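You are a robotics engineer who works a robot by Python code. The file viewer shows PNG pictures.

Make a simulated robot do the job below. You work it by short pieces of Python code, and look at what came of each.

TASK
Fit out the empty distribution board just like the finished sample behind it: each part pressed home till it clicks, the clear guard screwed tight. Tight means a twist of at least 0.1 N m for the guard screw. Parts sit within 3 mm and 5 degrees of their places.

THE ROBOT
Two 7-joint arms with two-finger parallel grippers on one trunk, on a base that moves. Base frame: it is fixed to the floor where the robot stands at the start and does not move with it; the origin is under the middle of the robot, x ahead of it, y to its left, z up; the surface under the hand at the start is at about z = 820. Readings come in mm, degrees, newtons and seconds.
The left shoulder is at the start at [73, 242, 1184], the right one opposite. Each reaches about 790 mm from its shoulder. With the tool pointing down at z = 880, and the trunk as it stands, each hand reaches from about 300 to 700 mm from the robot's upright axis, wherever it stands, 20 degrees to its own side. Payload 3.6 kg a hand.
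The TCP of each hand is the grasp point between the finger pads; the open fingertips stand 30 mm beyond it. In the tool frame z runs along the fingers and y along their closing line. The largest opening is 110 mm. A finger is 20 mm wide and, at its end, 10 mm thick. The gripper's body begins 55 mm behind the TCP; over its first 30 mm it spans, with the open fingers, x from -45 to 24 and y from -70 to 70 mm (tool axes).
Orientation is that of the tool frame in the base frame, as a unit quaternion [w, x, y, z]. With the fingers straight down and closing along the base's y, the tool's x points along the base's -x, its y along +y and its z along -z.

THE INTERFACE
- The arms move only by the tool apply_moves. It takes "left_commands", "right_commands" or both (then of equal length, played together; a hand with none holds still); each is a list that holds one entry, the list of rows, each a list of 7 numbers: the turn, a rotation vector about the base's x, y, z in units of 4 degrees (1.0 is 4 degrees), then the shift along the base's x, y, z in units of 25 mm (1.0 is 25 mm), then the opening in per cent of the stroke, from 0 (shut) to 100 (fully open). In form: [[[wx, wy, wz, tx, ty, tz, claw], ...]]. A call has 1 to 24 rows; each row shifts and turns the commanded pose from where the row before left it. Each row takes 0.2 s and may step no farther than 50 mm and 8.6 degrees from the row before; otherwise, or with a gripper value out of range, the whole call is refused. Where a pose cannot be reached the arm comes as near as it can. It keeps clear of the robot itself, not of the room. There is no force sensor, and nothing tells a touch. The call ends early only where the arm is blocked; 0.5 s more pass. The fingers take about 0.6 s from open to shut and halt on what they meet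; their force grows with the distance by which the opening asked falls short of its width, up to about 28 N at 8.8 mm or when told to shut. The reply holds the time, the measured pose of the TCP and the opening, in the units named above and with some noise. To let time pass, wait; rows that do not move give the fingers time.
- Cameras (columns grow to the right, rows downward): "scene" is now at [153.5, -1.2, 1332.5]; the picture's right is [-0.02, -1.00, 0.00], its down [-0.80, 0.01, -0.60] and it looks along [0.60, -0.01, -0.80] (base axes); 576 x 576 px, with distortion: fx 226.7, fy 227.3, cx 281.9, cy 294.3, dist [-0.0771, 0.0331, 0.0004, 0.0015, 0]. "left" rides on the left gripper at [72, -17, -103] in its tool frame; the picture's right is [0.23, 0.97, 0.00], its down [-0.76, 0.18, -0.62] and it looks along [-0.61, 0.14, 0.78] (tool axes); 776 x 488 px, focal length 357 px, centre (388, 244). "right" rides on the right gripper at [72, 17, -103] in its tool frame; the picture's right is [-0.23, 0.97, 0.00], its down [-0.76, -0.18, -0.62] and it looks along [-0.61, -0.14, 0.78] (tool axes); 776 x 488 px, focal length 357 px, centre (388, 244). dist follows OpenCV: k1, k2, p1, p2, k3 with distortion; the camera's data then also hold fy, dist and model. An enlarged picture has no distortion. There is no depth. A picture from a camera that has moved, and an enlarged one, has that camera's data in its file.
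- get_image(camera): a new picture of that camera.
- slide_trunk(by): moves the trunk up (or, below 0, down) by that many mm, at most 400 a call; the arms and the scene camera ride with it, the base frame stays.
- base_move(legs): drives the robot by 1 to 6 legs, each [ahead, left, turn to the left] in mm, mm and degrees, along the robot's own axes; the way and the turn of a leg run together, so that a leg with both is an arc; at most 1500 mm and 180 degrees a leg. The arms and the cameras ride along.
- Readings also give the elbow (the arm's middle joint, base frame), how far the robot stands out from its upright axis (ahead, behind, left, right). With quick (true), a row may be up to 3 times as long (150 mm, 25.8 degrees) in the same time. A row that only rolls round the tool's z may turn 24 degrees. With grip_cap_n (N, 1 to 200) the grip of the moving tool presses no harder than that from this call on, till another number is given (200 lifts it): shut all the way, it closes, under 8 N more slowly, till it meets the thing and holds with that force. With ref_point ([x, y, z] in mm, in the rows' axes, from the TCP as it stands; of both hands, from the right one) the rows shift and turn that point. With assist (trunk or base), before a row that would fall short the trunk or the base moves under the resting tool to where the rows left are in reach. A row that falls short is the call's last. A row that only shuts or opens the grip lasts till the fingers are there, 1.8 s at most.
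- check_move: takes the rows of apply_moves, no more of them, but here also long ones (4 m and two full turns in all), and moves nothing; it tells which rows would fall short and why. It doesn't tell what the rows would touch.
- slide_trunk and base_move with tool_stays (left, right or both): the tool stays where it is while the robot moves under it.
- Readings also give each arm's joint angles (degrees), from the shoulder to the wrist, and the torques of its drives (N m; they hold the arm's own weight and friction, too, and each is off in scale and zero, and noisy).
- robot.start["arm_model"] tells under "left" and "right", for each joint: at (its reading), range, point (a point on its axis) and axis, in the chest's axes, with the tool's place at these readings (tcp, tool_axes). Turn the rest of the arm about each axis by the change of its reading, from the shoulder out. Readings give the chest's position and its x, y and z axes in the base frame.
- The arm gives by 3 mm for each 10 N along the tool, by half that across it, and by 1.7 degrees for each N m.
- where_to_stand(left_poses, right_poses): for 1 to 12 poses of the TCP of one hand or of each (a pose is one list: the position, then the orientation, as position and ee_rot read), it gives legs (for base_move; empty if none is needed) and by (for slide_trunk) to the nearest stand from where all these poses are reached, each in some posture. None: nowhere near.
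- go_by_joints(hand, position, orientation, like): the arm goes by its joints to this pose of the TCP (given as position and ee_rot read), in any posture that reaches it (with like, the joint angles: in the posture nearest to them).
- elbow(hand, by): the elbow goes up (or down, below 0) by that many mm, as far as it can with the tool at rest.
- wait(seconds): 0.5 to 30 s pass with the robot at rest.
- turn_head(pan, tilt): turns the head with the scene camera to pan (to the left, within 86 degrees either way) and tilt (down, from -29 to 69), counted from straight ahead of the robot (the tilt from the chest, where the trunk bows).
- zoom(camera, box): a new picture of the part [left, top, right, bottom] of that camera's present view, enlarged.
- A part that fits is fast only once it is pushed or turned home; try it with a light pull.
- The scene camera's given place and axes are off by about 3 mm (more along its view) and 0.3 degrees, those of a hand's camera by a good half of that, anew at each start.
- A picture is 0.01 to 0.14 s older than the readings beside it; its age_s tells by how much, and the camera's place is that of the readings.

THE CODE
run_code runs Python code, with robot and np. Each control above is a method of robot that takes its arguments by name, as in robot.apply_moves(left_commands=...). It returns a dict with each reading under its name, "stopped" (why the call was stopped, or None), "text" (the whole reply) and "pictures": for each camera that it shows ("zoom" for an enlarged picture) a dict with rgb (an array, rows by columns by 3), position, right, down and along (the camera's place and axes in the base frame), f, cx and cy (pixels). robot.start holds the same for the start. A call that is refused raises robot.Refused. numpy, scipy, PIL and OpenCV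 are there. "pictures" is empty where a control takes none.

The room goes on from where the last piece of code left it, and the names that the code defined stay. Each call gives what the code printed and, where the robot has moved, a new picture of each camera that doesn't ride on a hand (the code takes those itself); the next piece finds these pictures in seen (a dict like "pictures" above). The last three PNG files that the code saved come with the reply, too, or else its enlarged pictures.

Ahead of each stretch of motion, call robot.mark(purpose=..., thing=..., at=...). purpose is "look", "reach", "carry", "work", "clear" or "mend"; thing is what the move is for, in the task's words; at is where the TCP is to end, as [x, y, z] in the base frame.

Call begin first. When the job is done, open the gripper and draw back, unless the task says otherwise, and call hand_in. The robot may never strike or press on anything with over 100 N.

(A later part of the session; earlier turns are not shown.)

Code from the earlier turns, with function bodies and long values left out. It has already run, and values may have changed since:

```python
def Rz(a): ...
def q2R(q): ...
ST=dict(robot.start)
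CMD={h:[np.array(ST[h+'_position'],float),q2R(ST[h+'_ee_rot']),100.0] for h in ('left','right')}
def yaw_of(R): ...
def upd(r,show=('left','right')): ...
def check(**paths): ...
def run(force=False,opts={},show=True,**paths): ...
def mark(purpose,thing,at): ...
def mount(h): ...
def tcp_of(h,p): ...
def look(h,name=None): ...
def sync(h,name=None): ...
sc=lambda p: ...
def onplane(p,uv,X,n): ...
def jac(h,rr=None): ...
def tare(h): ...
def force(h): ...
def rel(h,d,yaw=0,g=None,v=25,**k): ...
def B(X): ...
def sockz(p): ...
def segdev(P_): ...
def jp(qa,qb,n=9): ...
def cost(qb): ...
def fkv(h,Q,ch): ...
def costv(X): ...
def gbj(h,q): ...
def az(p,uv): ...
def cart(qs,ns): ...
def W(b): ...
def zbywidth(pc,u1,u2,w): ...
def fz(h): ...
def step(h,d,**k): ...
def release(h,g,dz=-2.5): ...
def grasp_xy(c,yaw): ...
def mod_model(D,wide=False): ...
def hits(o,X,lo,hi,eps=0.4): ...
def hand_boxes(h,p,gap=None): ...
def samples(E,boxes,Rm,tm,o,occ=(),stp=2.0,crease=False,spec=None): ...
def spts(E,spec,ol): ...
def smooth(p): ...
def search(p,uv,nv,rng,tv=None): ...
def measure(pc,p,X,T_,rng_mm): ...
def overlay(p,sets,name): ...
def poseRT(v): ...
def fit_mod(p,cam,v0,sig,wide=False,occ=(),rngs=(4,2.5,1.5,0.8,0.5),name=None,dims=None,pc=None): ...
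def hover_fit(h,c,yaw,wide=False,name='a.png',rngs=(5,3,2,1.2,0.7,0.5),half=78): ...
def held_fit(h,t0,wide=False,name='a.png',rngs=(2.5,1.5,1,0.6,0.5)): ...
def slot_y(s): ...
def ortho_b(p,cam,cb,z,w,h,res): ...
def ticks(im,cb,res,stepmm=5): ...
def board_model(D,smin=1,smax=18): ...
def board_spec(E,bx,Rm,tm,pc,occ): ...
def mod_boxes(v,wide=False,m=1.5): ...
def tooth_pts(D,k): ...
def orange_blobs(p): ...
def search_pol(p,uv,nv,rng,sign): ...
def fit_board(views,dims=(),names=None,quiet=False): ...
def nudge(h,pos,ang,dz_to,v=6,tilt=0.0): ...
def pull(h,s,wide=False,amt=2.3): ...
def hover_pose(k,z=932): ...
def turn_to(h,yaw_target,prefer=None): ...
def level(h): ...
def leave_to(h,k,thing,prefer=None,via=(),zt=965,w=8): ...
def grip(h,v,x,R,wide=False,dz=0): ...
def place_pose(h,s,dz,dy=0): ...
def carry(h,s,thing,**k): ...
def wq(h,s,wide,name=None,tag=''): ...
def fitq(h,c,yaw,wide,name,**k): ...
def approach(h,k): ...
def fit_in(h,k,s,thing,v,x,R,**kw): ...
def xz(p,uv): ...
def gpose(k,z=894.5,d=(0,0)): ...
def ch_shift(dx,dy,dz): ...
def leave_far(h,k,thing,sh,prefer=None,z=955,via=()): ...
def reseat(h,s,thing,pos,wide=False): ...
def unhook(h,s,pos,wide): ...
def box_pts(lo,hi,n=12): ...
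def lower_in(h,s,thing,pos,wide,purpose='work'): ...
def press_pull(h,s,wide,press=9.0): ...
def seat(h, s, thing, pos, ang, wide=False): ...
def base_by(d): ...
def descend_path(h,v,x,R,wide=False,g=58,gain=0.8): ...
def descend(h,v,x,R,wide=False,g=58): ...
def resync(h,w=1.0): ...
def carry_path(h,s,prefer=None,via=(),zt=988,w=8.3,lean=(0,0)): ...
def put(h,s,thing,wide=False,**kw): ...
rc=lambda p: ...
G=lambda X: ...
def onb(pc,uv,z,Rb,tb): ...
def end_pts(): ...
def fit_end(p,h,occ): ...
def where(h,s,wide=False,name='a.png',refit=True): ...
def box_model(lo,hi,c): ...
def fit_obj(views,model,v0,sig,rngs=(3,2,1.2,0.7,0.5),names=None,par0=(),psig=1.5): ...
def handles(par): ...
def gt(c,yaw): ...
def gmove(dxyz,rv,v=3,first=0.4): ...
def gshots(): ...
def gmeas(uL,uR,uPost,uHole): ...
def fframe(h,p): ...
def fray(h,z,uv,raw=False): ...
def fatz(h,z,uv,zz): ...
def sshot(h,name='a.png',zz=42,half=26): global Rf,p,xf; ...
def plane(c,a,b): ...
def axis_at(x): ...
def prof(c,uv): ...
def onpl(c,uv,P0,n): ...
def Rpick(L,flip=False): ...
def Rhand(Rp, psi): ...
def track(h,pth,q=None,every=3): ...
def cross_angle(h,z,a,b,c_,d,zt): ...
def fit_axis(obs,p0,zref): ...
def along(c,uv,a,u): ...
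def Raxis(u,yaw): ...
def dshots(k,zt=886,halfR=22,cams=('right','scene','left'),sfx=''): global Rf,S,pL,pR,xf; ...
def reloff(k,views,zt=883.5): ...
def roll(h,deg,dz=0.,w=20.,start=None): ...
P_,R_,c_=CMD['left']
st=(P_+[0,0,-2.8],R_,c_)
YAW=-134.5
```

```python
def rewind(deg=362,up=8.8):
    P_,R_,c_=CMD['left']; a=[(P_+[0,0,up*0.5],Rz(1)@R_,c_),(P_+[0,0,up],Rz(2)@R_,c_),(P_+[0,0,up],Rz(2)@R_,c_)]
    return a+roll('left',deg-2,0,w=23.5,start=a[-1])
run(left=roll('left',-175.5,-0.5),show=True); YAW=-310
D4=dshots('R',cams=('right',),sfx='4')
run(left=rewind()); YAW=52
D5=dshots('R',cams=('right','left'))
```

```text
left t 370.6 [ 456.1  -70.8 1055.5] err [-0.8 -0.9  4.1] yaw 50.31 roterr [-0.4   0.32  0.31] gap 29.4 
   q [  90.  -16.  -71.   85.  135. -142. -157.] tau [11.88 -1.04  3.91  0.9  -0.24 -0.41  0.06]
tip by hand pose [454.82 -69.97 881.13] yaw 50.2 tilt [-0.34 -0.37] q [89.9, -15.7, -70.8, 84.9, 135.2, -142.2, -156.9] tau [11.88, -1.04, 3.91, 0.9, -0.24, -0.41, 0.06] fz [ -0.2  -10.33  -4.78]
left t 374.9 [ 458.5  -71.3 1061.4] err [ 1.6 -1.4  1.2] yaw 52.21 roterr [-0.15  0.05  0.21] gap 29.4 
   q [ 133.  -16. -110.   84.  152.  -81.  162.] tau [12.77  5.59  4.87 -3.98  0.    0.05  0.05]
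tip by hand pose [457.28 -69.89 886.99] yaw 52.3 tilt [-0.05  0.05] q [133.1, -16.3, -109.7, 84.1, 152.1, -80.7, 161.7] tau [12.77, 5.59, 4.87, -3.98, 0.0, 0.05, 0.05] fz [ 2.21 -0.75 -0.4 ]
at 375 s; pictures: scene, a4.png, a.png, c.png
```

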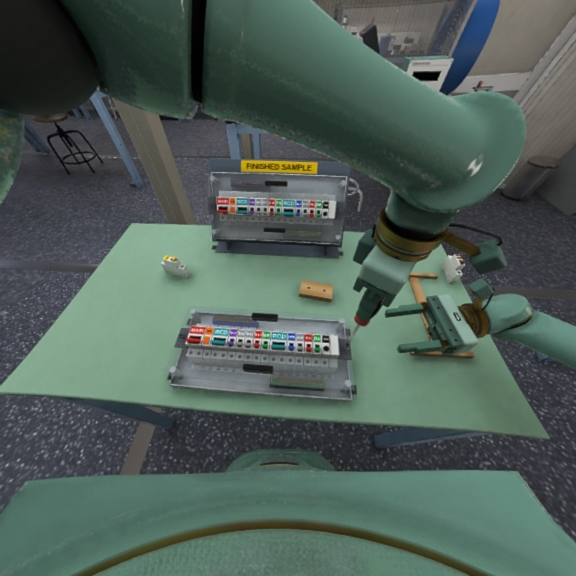

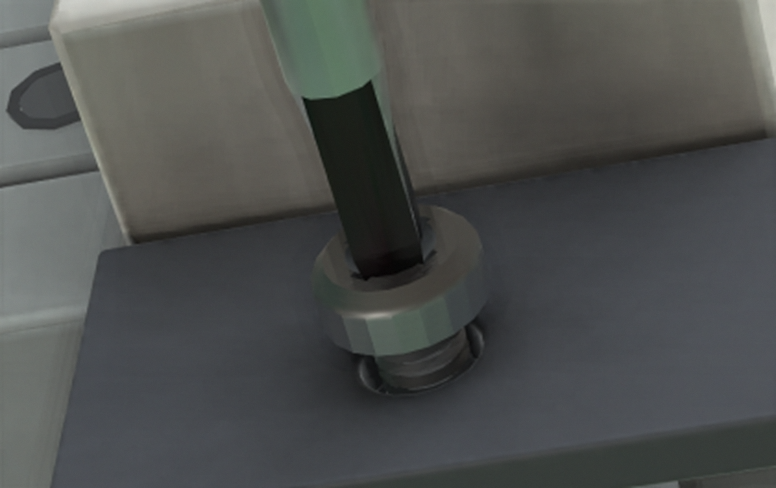

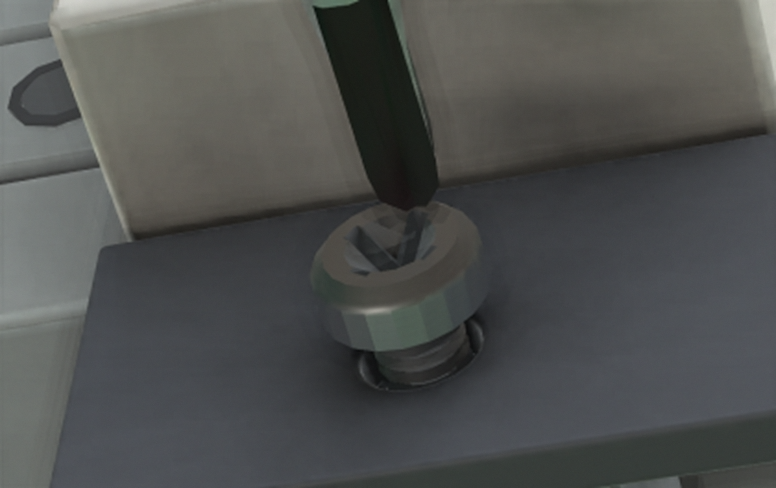

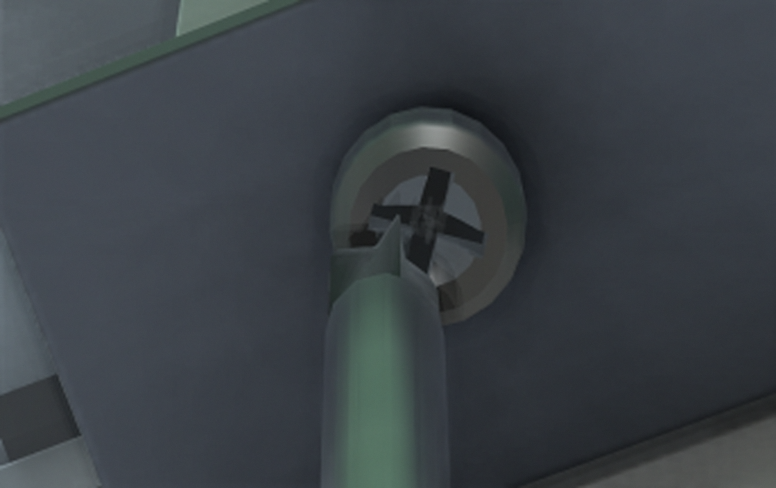

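```python
o,e=reloff('R',[(D5['right'],'right',(391,247),(409,211)),(D5['left'],'left',(428,227),(385,254))]); print(o,e)
OFF={'R':o.copy()}
P_,R_,c_=CMD['left']; d=np.r_[-o[:2],0]
run(left=[(P_+d+[0,0,-0.5],R_,c_),(P_+d+[0,0,-3.5],R_,c_),(P_+d+[0,0,-6.5],R_,c_),(P_+d+[0,0,-8.8],R_,c_)])
D6=dshots('R',cams=('right','left'))
```

```text
[ 2.12 -0.45  2.65] [0.34, 0.34]
left t 376.0 [ 455.7  -70.6 1054.6] err [ 0.92 -1.15  3.2 ] yaw 51.95 roterr [-0.26 -0.25 -0.05] gap 29.4 
   q [ 133.  -16. -110.   86.  151.  -79.  162.] tau [ 9.7   4.51  2.89 -2.01  0.14  0.04  0.09]
tip by hand pose [455.25 -71.09 880.8 ] yaw 52.0 tilt [ 0.29 -0.44] q [132.8, -16.1, -110.0, 85.6, 150.7, -79.2, 162.1] tau [9.7, 4.51, 2.89, -2.01, 0.14, 0.04, 0.09] fz [ 1.68  0.11 -9.06]
at 376 s; pictures: scene, a.png, c.png
```

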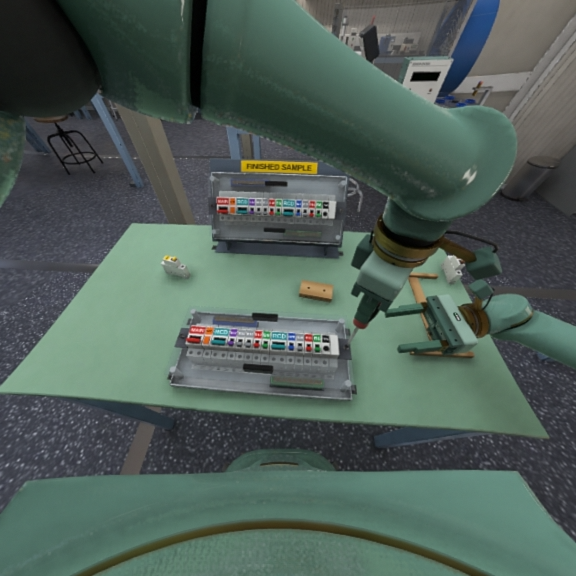

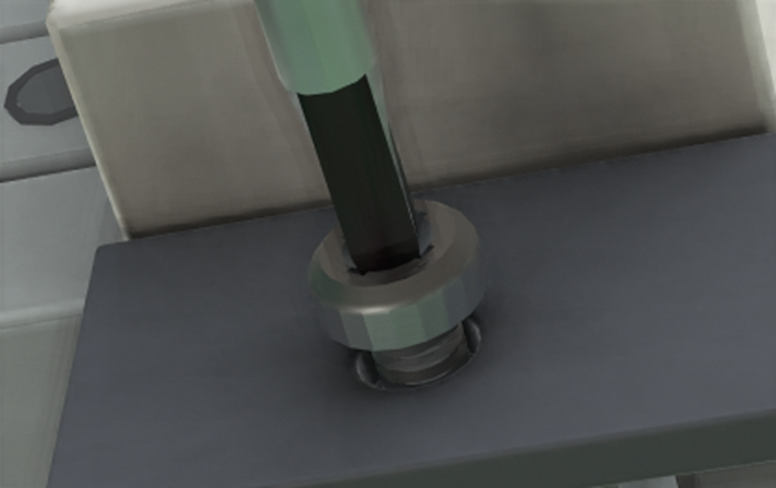

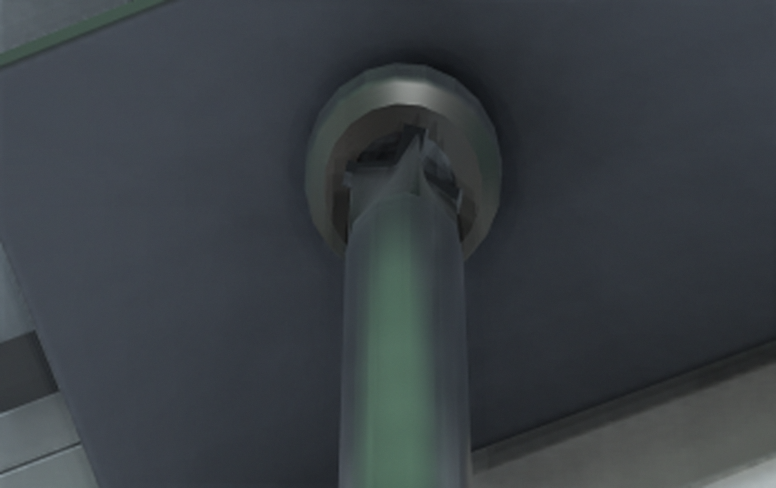

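```python
def stroke(deg=362,w=20.2,bump=(1.5,0)):
    a=roll('left',-deg,-deg/362,w=w); n=len(a)
    return [(p_+np.r_[bump,0]*np.sin(np.pi*(i+1)/n*deg/362)**2,R_,c_) for i,(p_,R_,c_) in enumerate(a)]
run(left=stroke())
D4=dshots('R',cams=('right',),sfx='4')
run(left=rewind())
D5=dshots('R',cams=('right','left'))
```

```text
left t 380.0 [ 456.6  -70.3 1053.9] err [ 1.82 -0.85  3.5 ] yaw 50.31 roterr [-0.37 -0.3   0.31] gap 29.4 
   q [  89.  -16.  -70.   86.  135. -144. -155.] tau [10.41 -0.62  3.58  0.91 -0.12 -0.06 -0.03]
tip by hand pose [455.21 -70.89 880.02] yaw 50.3 tilt [ 0.21 -0.39] q [89.3, -16.0, -70.4, 85.5, 135.2, -143.7, -155.3] tau [10.41, -0.62, 3.58, 0.91, -0.12, -0.06, -0.03] fz [ -1.06 -11.02  -7.76]
left t 384.3 [ 455.1  -70.9 1059.4] err [ 0.32 -1.45  0.2 ] yaw 52.36 roterr [-0.41  0.06  0.36] gap 29.4 
   q [ 132.  -16. -108.   85.  151.  -81.  163.] tau [12.2   5.87  4.98 -3.25  0.02  0.13  0.  ]
tip by hand pose [453.39 -72.87 884.98] yaw 52.3 tilt [-0.17 -0.41] q [132.3, -15.6, -108.4, 85.0, 150.8, -81.4, 163.4] tau [12.2, 5.87, 4.98, -3.25, 0.02, 0.13, 0.0] fz [ 1.76 -0.61 -1.18]
at 384 s; pictures: scene, a4.png, a.png, c.png
```

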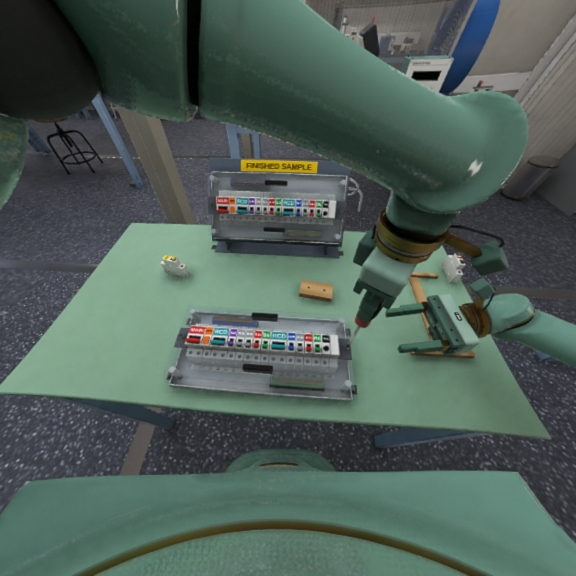

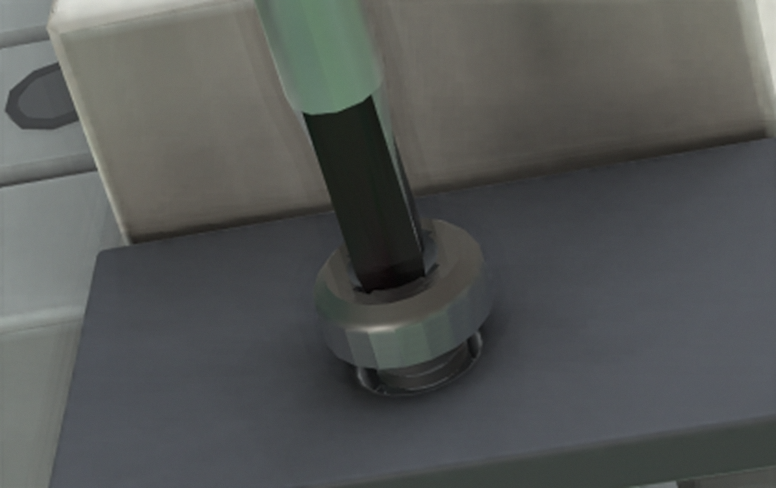

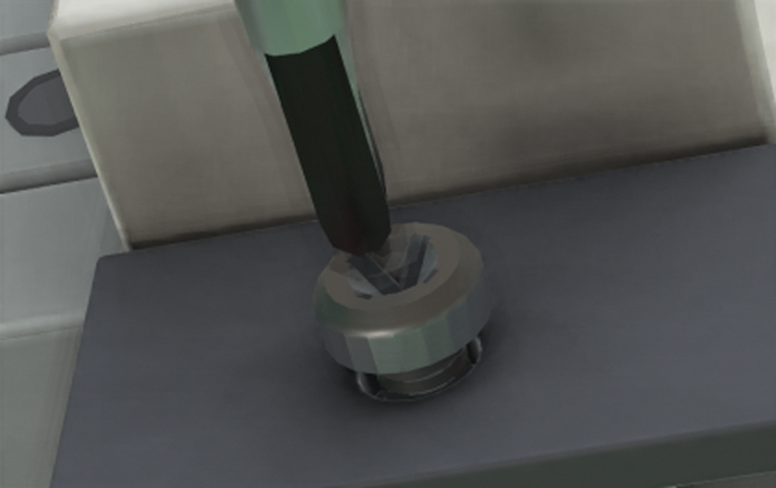

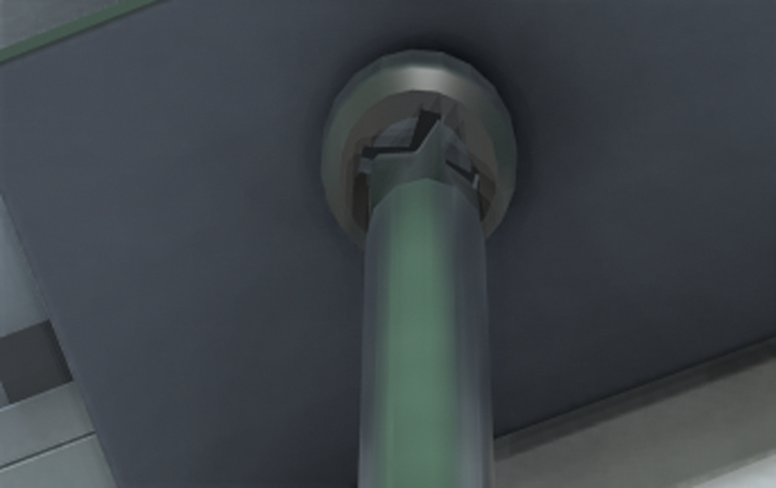

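```python
def engage(o,down=8.8):
    P_,R_,c_=CMD['left']; d=np.r_[-o[:2],0]
    return [(P_+d+[0,0,-0.3],R_,c_),(P_+d+[0,0,-3.3],R_,c_),(P_+d+[0,0,-6.3],R_,c_),(P_+d+[0,0,-down],R_,c_)]
o,e=reloff('R',[(D5['right'],'right',(394,268),(365,256)),(D5['left'],'left',(418,168),(425,162))],882.5); print(o,e)
run(left=engage(o))
D6=dshots('R',cams=('right','left'))
```

```text
[-1.03 -0.69  1.87] [0.36, 0.36]
left t 385.7 [ 456.9  -69.5 1054.4] err [ 1.09 -0.74  4.  ] yaw 52.21 roterr [-0.15  0.05  0.21] gap 29.4 
   q [ 132.  -16. -109.   85.  150.  -81.  163.] tau [10.31  3.54  2.19 -2.11 -0.14 -0.16  0.09]
tip by hand pose [456.41 -69.74 880.11] yaw 52.2 tilt [-0.12 -0.15] q [131.7, -15.7, -108.9, 85.0, 150.2, -81.0, 163.2] tau [10.31, 3.54, 2.19, -2.11, -0.14, -0.16, 0.09] fz [  2.62   0.3  -10.41]
at 386 s; pictures: scene, a.png, c.png
```

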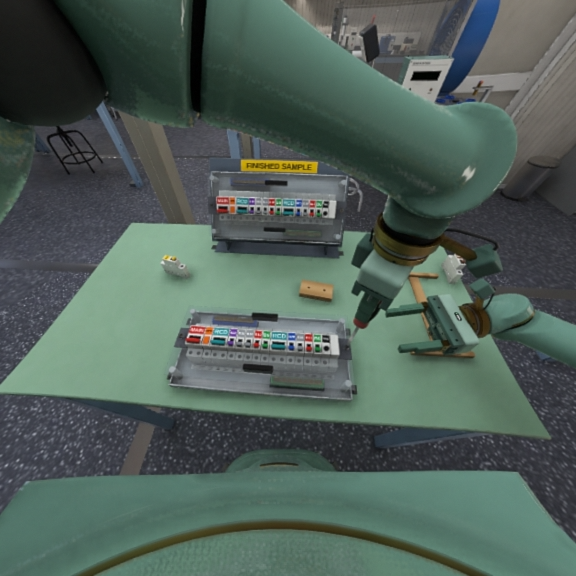

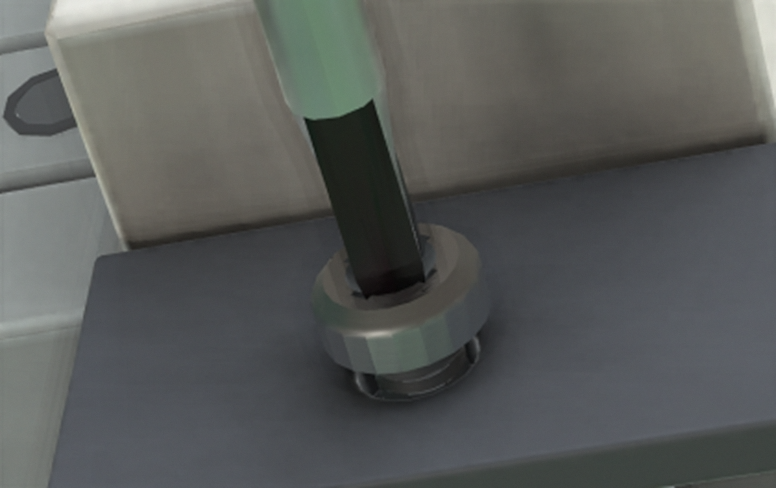

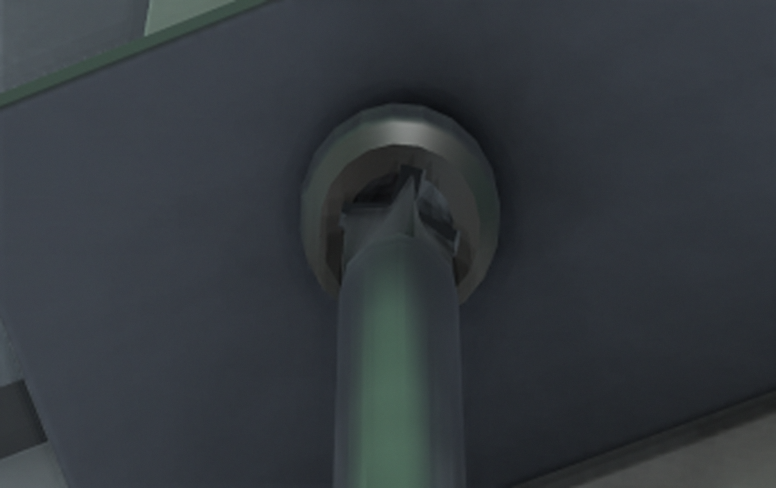

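```python
run(left=stroke(bump=(0.7,-0.4)))
D4=dshots('R',cams=('right',),sfx='4')
run(left=rewind(up=9.2))
D5=dshots('R',cams=('right','left'))
```

```text
left t 389.7 [ 456.   -71.3 1052.3] err [ 0.19 -2.54  2.9 ] yaw 50.16 roterr [-0.35  0.21  0.16] gap 29.4 
   q [  90.  -16.  -71.   85.  135. -142. -157.] tau [ 9.51 -0.29  2.91  0.43 -0.08 -0.04 -0.02]
tip by hand pose [453.26 -70.14 878.56] yaw 50.3 tilt [-0.19 -0.42] q [90.0, -15.6, -71.1, 85.3, 134.7, -141.7, -157.0] tau [9.51, -0.29, 2.91, 0.43, -0.08, -0.04, -0.02] fz [ -1.2  -10.09 -10.68]
left t 394.1 [ 456.8  -69.2 1056.3] err [ 0.99 -0.44 -2.3 ] yaw 52.46 roterr [-0.41  0.06  0.46] gap 29.4 
   q [ 132.  -16. -110.   85.  150.  -80.  162.] tau [12.02  5.54  5.07 -3.36 -0.09  0.05 -0.04]
tip by hand pose [456.66 -69.49 882.11] yaw 52.4 tilt [ 0.08 -0.32] q [132.2, -15.8, -109.9, 85.4, 150.4, -79.5, 162.3] tau [12.02, 5.54, 5.07, -3.36, -0.09, 0.05, -0.04] fz [ 2.12 -0.78 -1.81]
at 394 s; pictures: scene, a4.png, a.png, c.png
```

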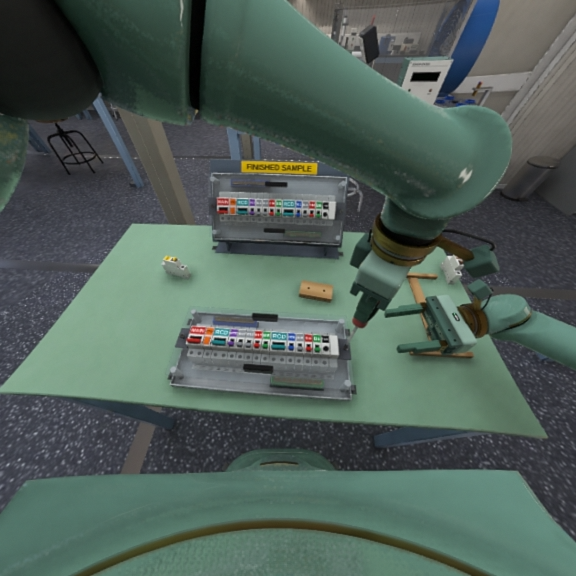

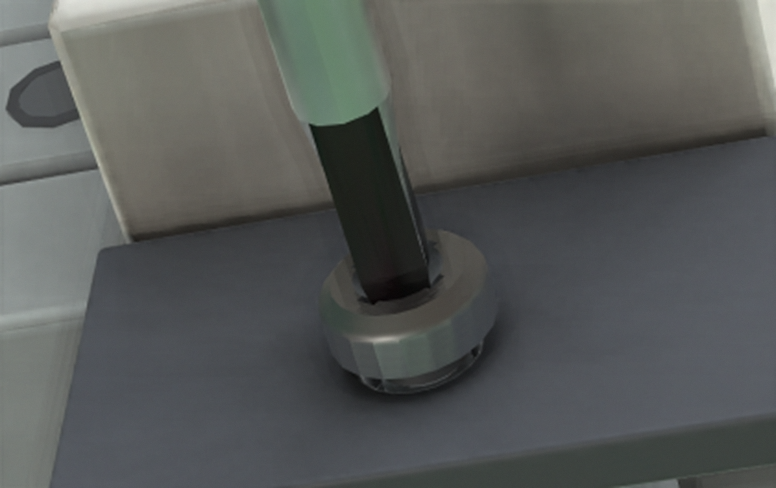

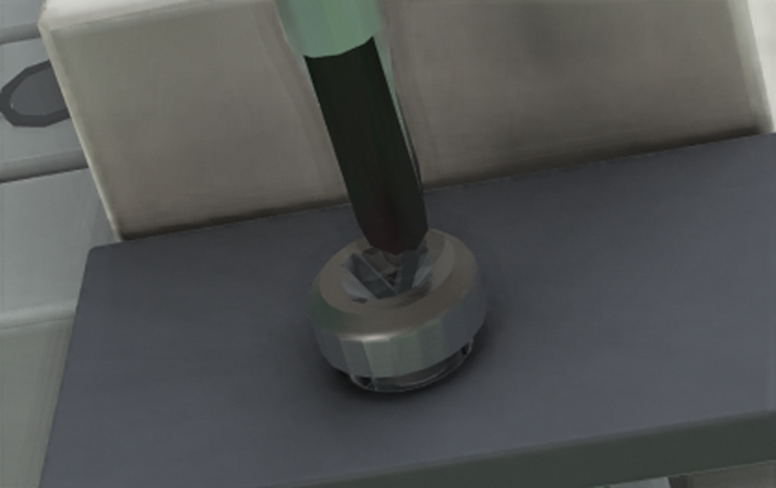

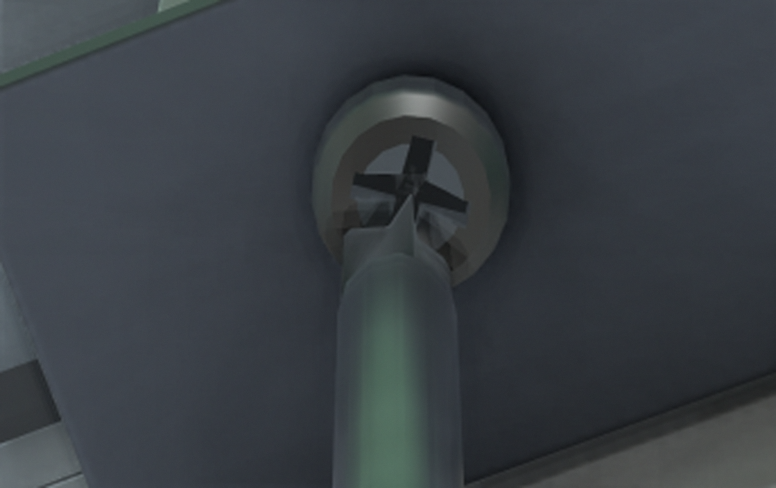

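```python
o,e=reloff('R',[(D5['right'],'right',(389,273),(398,258)),(D5['left'],'left',(410,194),(397,235))],881.5); print(o,e)
run(left=engage(o,8.3))
D6=dshots('R',cams=('right','left'))
```

```text
[1.04 1.46 0.11] [0.49, 0.49]
left t 395.4 [ 456.4  -70.9 1053.2] err [ 1.64 -0.68  2.9 ] yaw 52.21 roterr [-0.15  0.05  0.21] gap 29.4 
   q [ 132.  -16. -110.   85.  150.  -80.  162.] tau [ 9.39  4.4   2.44 -1.89 -0.14  0.16  0.06]
tip by hand pose [455.72 -71.52 878.81] yaw 52.2 tilt [-0.01 -0.2 ] q [131.7, -16.4, -110.1, 85.0, 150.2, -79.5, 162.3] tau [9.39, 4.4, 2.44, -1.89, -0.14, 0.16, 0.06] fz [  2.94  -0.93 -11.15]
at 395 s; pictures: scene, a.png, c.png
```

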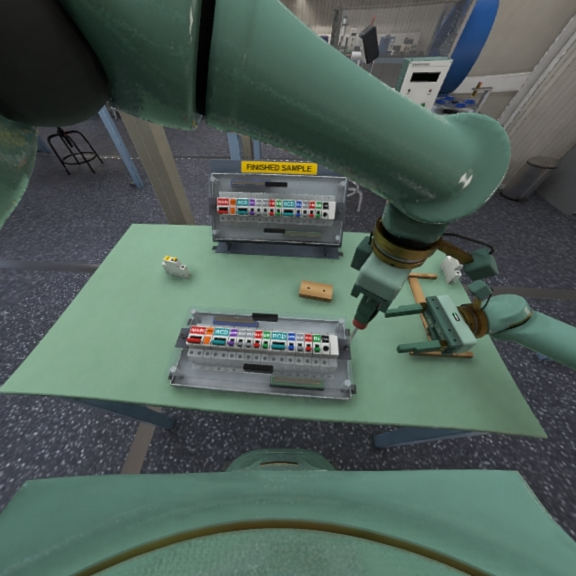

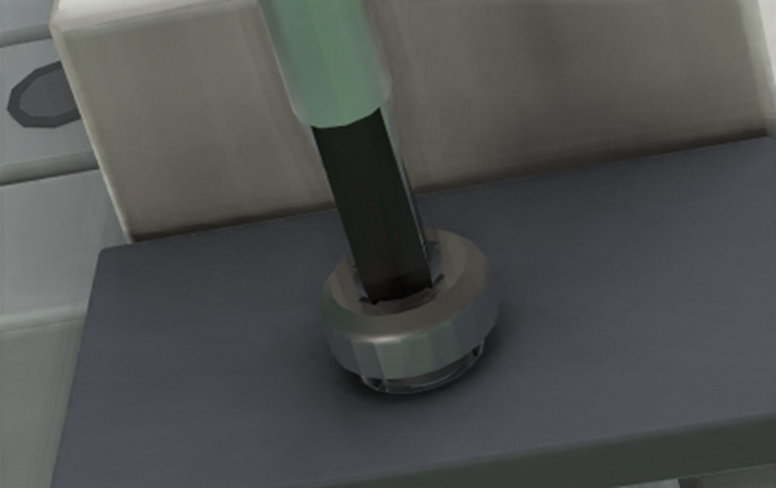

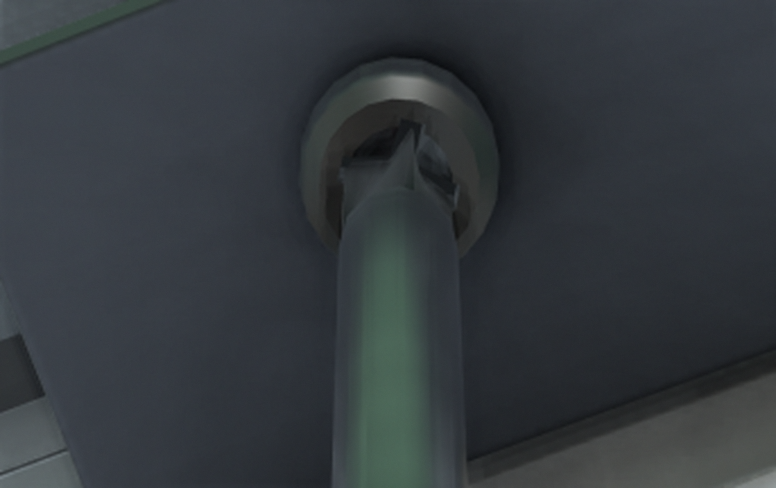

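```python
run(left=stroke(bump=(1.3,0.6)))
D4=dshots('R',cams=('right',),sfx='4',zt=880,halfR=16)
tq=ST['left_joint torques'][6]; print('tau7',tq)
if abs(tq)<0.15:
    P_,R_,c_=CMD['left']; rw=rewind(up=9.4); d=np.array([455.3,-69.6,0])-np.r_[P_[:2],0]
    rw=[(p_+d*min(1,max(0,(i-2)/10)),R_,c_) for i,(p_,R_,c_) in enumerate(rw)]
    run(left=rw)
    D5=dshots('R',cams=('right','left'))
```

```text
left t 399.5 [ 456.6  -71.2 1052.3] err [ 1.84 -0.98  3.  ] yaw 50.16 roterr [-0.1  -0.05  0.16] gap 29.4 
   q [  89.  -16.  -71.   85.  135. -143. -156.] tau [ 9.47 -1.27  3.45  0.79 -0.3  -0.17 -0.06]
tip by hand pose [455.47 -70.75 877.52] yaw 50.2 tilt [ 0.03 -0.04] q [89.4, -16.3, -70.9, 84.6, 135.0, -143.1, -156.3] tau [9.47, -1.27, 3.45, 0.79, -0.3, -0.17, -0.06] fz [ -0.28 -13.33 -10.06]
tau7 -0.06
left t 403.7 [ 457.3  -71.  1057.2] err [ 2.  -1.4 -1.5] yaw 52.31 roterr [-0.   -0.26  0.31] gap 29.4 
   q [ 132.  -16. -109.   85.  150.  -81.  163.] tau [11.9   6.17  5.06 -3.63 -0.04 -0.04 -0.01]
tip by hand pose [456.12 -69.04 882.58] yaw 52.1 tilt [0.12 0.13] q [131.5, -15.9, -109.0, 84.9, 149.9, -81.1, 163.3] tau [11.9, 6.17, 5.06, -3.63, -0.04, -0.04, -0.01] fz [ 2.18 -0.12 -1.04]
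at 404 s; pictures: scene, a4.png, a.png, c.png
```

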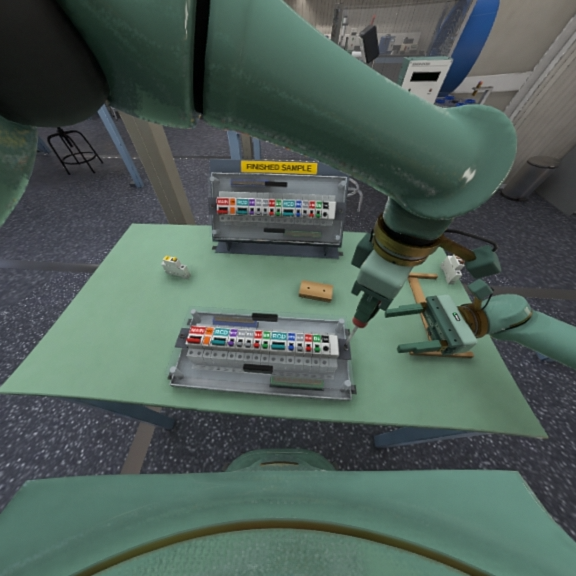

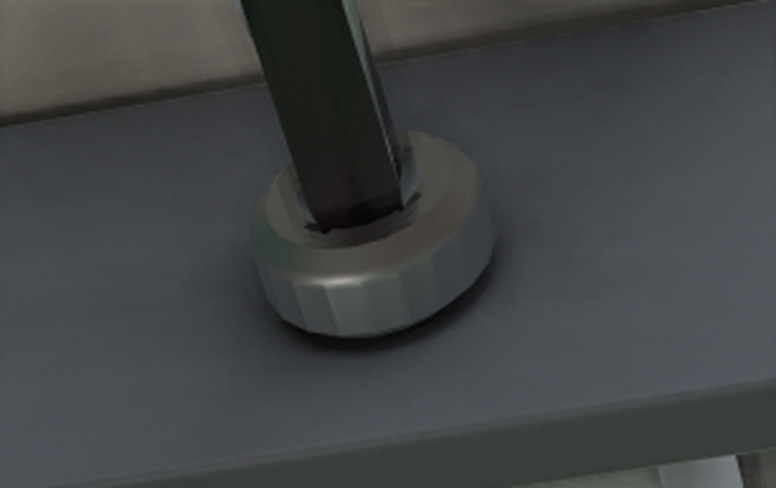

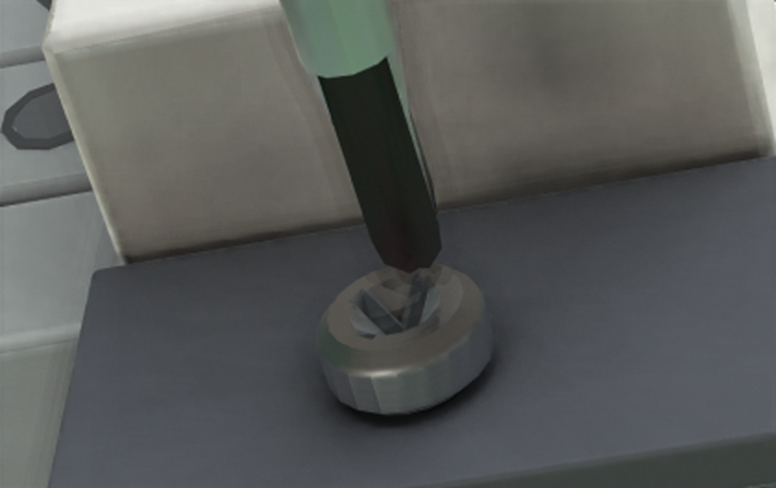

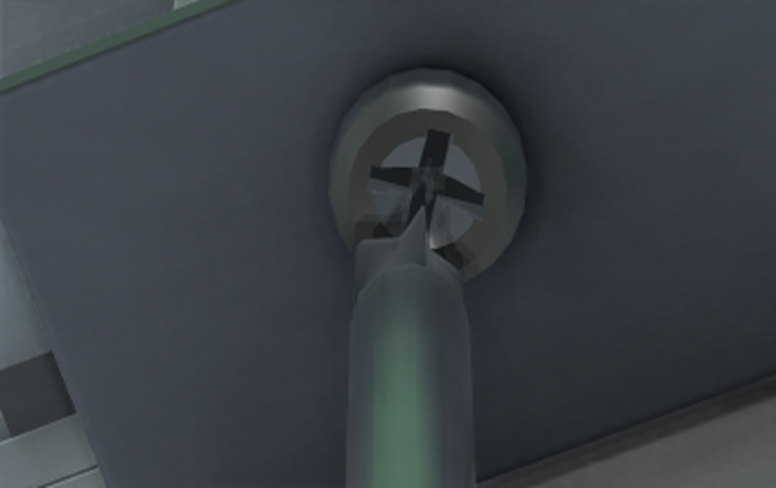

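```python
o,e=reloff('R',[(D5['right'],'right',(396,310),(414,274)),(D5['left'],'left',(427,187),(410,245))],880.5); print(o,e)
run(left=engage(o,9.6))
D6=dshots('R',cams=('right','left'),zt=880,halfR=16)
```

```text
[1.7  2.01 1.03] [0.3, 0.3]
left t 404.7 [ 454.9  -72.5 1052.4] err [ 1.3  -0.89  3.3 ] yaw 51.95 roterr [ 0.15 -0.31 -0.05] gap 29.4 
   q [ 131.  -17. -109.   85.  149.  -81.  163.] tau [ 8.39  3.8   2.8  -2.06  0.02  0.25 -0.04]
tip by hand pose [455.15 -71.   877.65] yaw 51.9 tilt [0.23 0.23] q [131.0, -16.6, -109.3, 84.6, 149.4, -80.8, 163.4] tau [8.39, 3.8, 2.8, -2.06, 0.02, 0.25, -0.04] fz [  2.25  -1.83 -12.56]
at 405 s; pictures: scene, a.png, c.png
```

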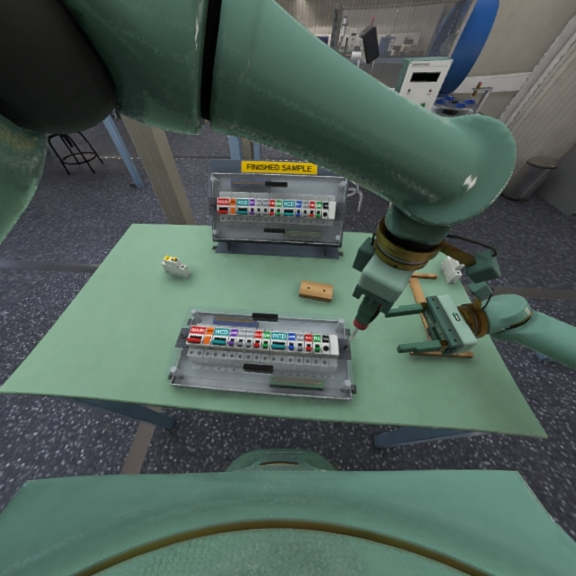

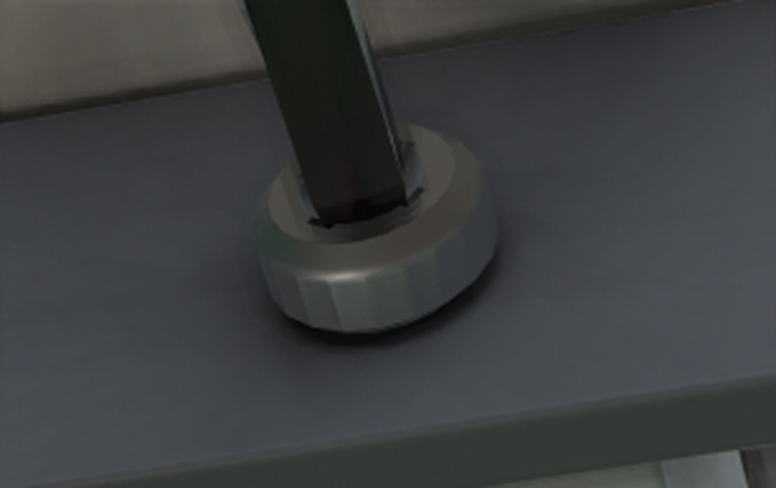

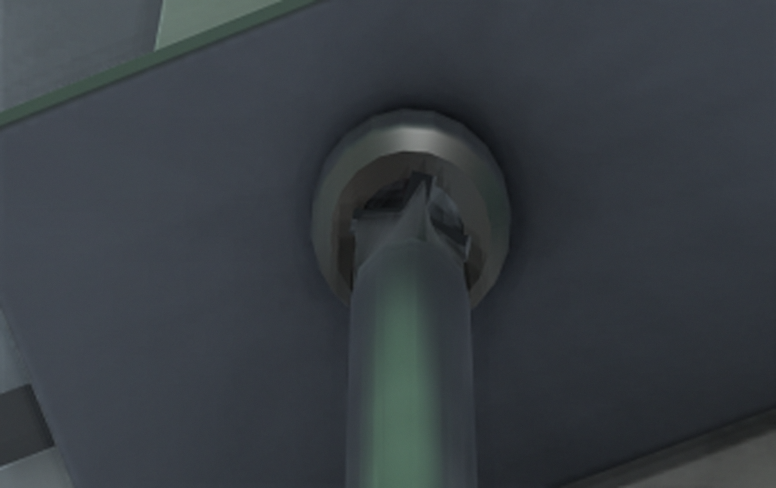

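```python
a=roll('left',-240,-0.67); a=[(p_+np.array([1.8,1.3,0])*min(1,(i+1)/6),R_,c_) for i,(p_,R_,c_) in enumerate(a)]
run(left=a,show=False); done=240
print(done,ST['left_joint torques'][6],ST['left_joint angles'][6])
while abs(ST['left_joint torques'][6])<0.16 and done<375:
    run(left=roll('left',-20,-0.055),show=False); done+=20
    print(done,ST['left_joint torques'][6],ST['left_joint angles'][6],round(yaw_of(q2R(ST['left_ee_rot']))-yaw_of(CMD['left'][1]),2))
D7=dshots('R',cams=('right','left'),zt=880,halfR=16)
```

```text
240 0.06 -39.8
260 -0.02 -59.5 0.34
280 -0.01 -79.7 0.2
300 0.04 -99.5 0.27
320 -0.02 -119.5 0.11
340 -0.03 -138.0 0.43
360 -0.01 -154.3 0.57
380 0.06 -170.1 0.27
tip by hand pose [455.46 -69.58 877.71] yaw 32.3 tilt [-0.26 -0.02] q [86.3, -17.1, -68.4, 84.5, 136.5, -149.5, -170.1] tau [9.49, -1.43, 2.3, 0.56, 0.05, 0.25, 0.06] fz [ -1.64 -15.28 -11.5 ]
at 412 s; pictures: scene, a.png, c.png
```

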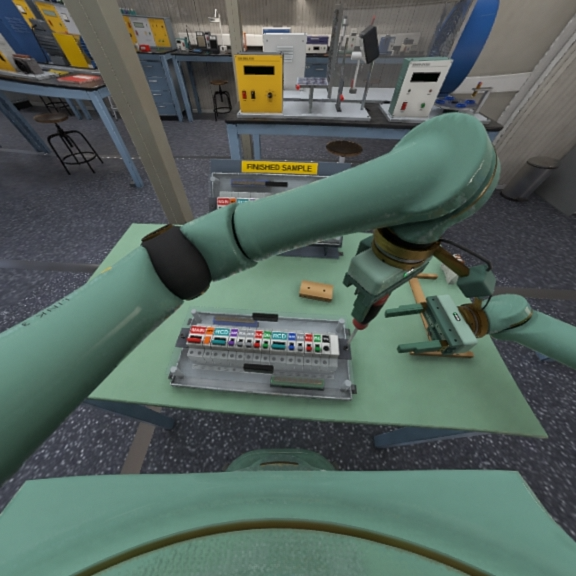

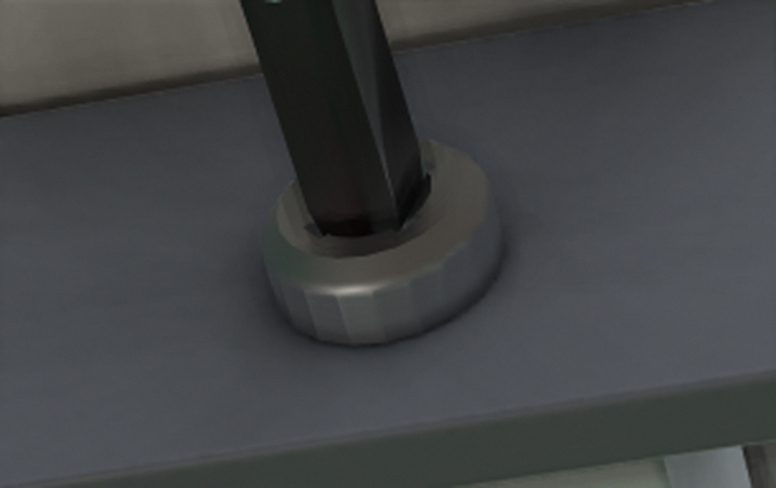

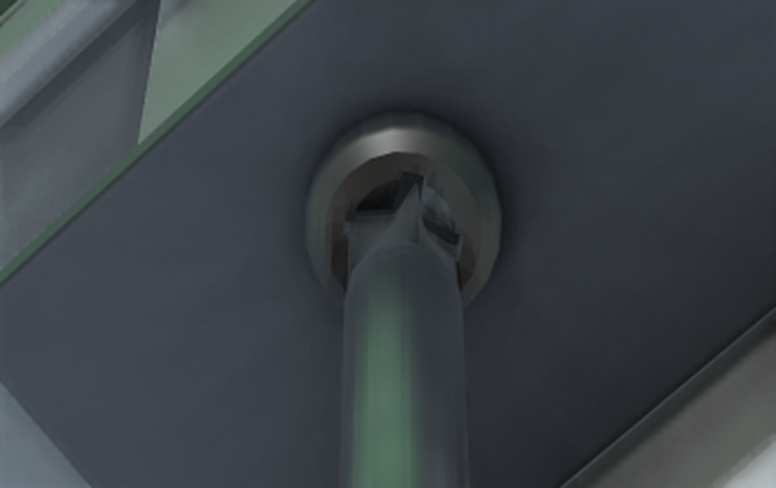

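```python
run(left=rewind(182,9.8))
D5=dshots('R',cams=('right','left','scene'),zt=882)
```

```text
left t 414.5 [ 457.4  -70.7 1054.5] err [ 2.   -0.39 -3.34] yaw -145.81 roterr [ 0.18 -0.19  0.19] gap 29.4 
   q [119. -13. -98.  85. 141. -96. -22.] tau [13.2   3.91  5.76 -2.32  0.09 -0.08  0.03]
tip by hand pose [458.37 -70.49 881.73] yaw -145.8 tilt [0.17 0.18] q [119.4, -13.4, -98.0, 84.6, 140.6, -95.9, -22.4] tau [13.2, 3.91, 5.76, -2.32, 0.09, -0.08, 0.03] fz [-0.22  0.   -0.47]
at 415 s; pictures: scene, a.png, b.png, c.png
```

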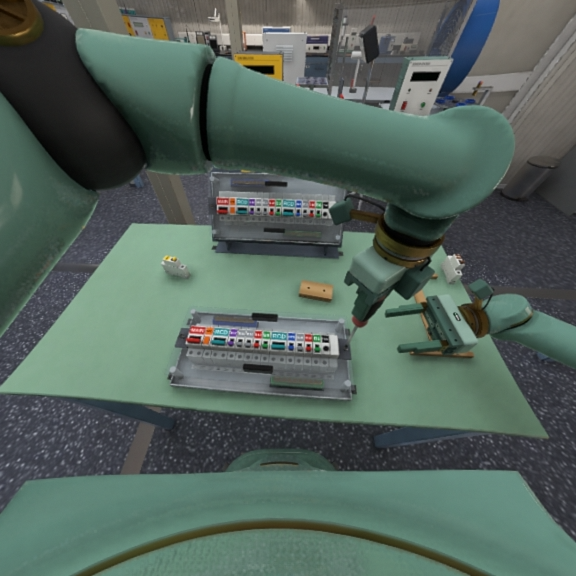

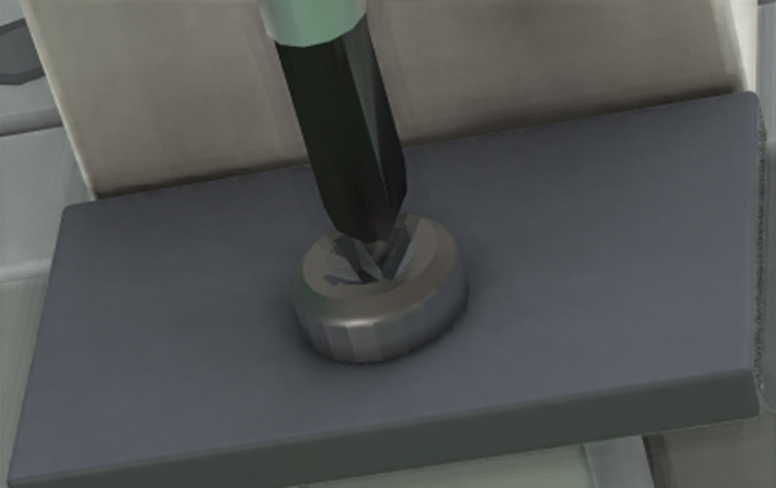

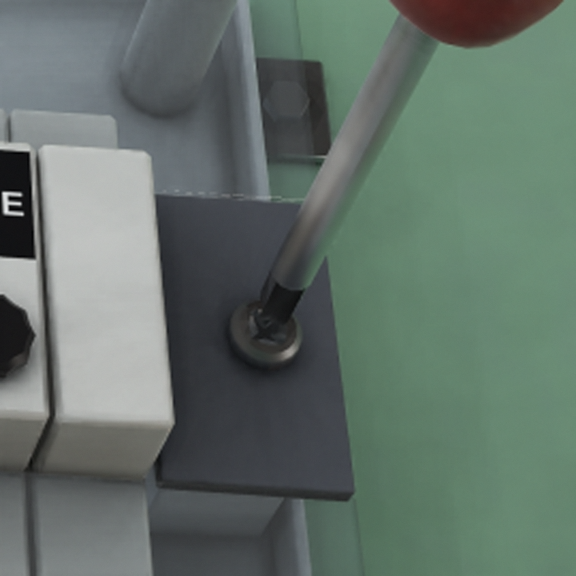

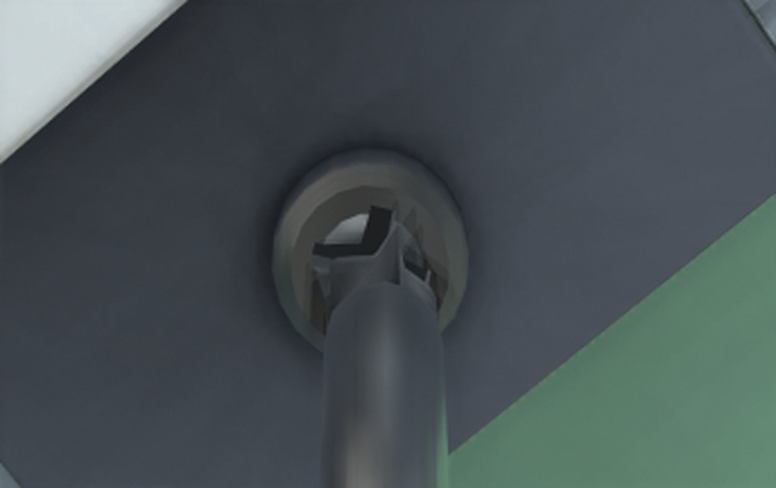

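```python
o,e=reloff('R',[(D5['right'],'right',(372,259),(373,242)),(D5['left'],'left',(369,262),(384,260))],879.5); print(o,e)
run(left=engage(o,9.6))
D6=dshots('R',cams=('left',),zt=880,halfR=16,sfx='6')
def tighten(step=10,maxdeg=130,lim=0.2):
    done=0
    while done<maxdeg:
        run(left=roll('left',-step,-step/360),show=False); done+=step
        t=ST['left_joint torques'][6]
        print(done,t,ST['left_joint angles'][6],round(yaw_of(q2R(ST['left_ee_rot']))-yaw_of(CMD['left'][1]),2),ST['left_position'][2],ST['left_finger_gap'])
        if abs(t)>lim: break
tighten(10,70,0.18)
D7=dshots('R',cams=('right','left'),zt=880,halfR=16)
```

```text
[ 0.66 -0.24  1.33] [0.25, 0.25]
left t 415.7 [ 456.6  -71.  1051.6] err [ 1.86 -0.93  3.36] yaw -145.92 roterr [ 0.32 -0.26  0.08] gap 29.4 
   q [119. -14. -98.  85. 140. -96. -22.] tau [ 8.96  1.48  1.89 -0.44  0.02  0.04  0.02]
tip by hand pose [456.4  -71.19 876.41] yaw -146.1 tilt [0.18 0.2 ] q [118.8, -13.5, -98.2, 84.7, 139.9, -95.6, -22.4] tau [8.96, 1.48, 1.89, -0.44, 0.02, 0.04, 0.02] fz [ -0.32  -1.04 -15.42]
10 0.0 -30.0 0.49 1051.6 29.4
20 0.01 -38.5 0.14 1051.5 29.4
30 0.09 -46.7 0.13 1050.7 29.4
40 0.0 -54.6 0.38 1049.8 29.4
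50 0.01 -63.0 0.26 1049.8 29.4
60 -0.07 -71.1 0.71 1049.7 29.4
70 -0.2 -79.6 0.62 1051.1 29.4
tip by hand pose [455.73 -71.96 876.31] yaw 144.6 tilt [ 0.37 -0.01] q [105.5, -13.0, -86.0, 85.0, 133.9, -114.0, -79.6] tau [8.88, 0.3, 2.95, -0.49, -0.19, 0.03, -0.2] fz [ -0.81  -4.96 -13.96]
at 420 s; pictures: scene, c6.png, a.png, c.png
```

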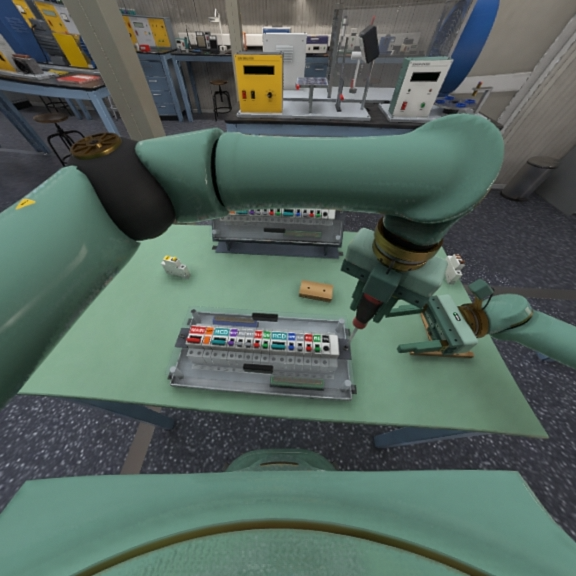

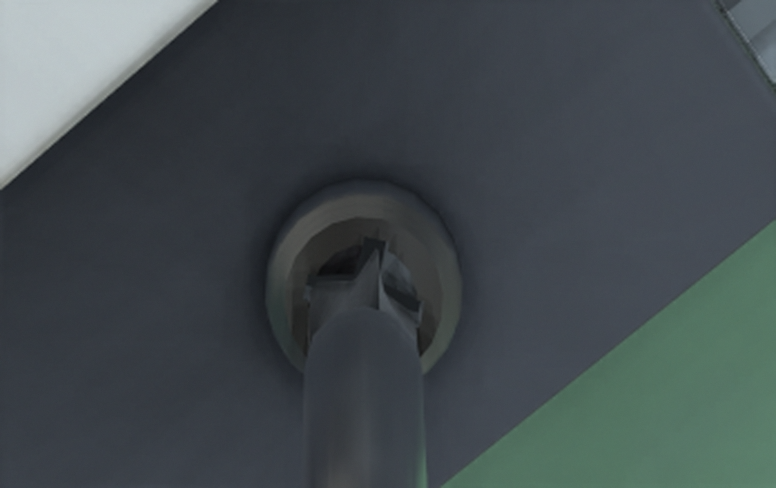

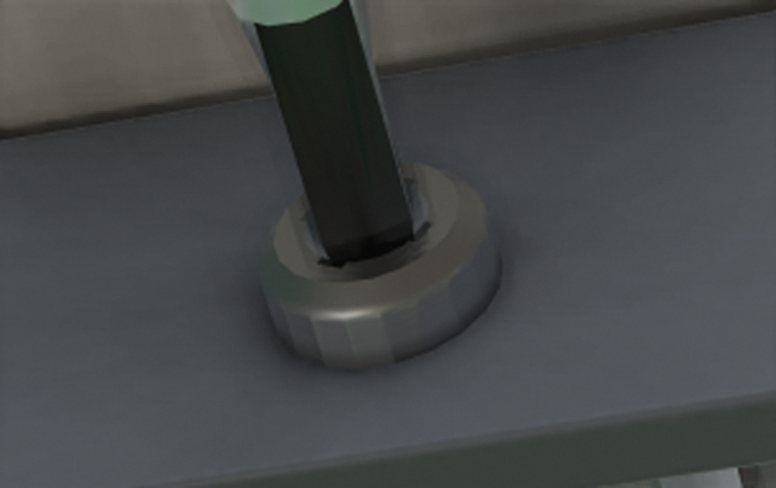

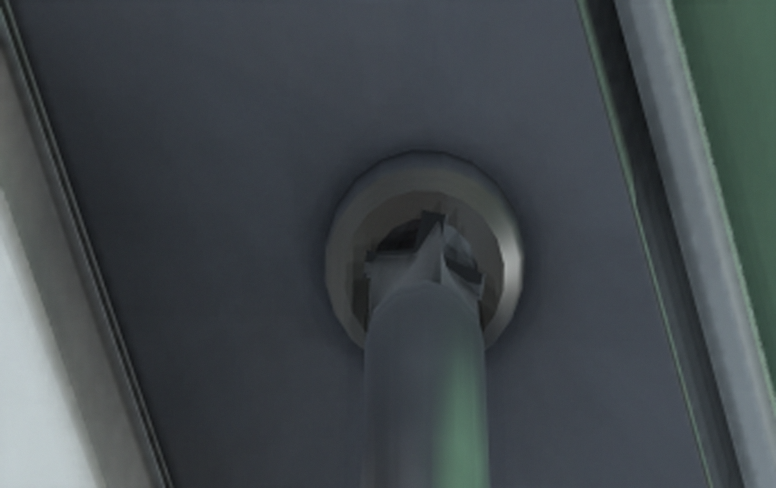

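```python
run(left=roll('left',-7,-0.02),show=False); ts_=[ST['left_joint torques'][6]]
for i in range(2):
    r=robot.wait(seconds=0.5); upd(r,()); ts_.append(ST['left_joint torques'][6])
print(ts_,round(yaw_of(q2R(ST['left_ee_rot']))-yaw_of(CMD['left'][1]),2),ST['left_finger_gap'])
D8=dshots('R',cams=('right','left'),zt=880,halfR=16)
```

```text
[-0.3, -0.12, -0.17] 0.55 29.4
tip by hand pose [455.32 -71.86 876.9 ] yaw 137.6 tilt [ 0.44 -0.09] q [104.2, -12.9, -84.8, 85.3, 133.4, -115.7, -85.5] tau [9.1, 0.51, 2.77, -0.48, -0.09, -0.02, -0.17] fz [ -1.13  -4.22 -13.44]
at 421 s; pictures: scene, a.png, c.png
```

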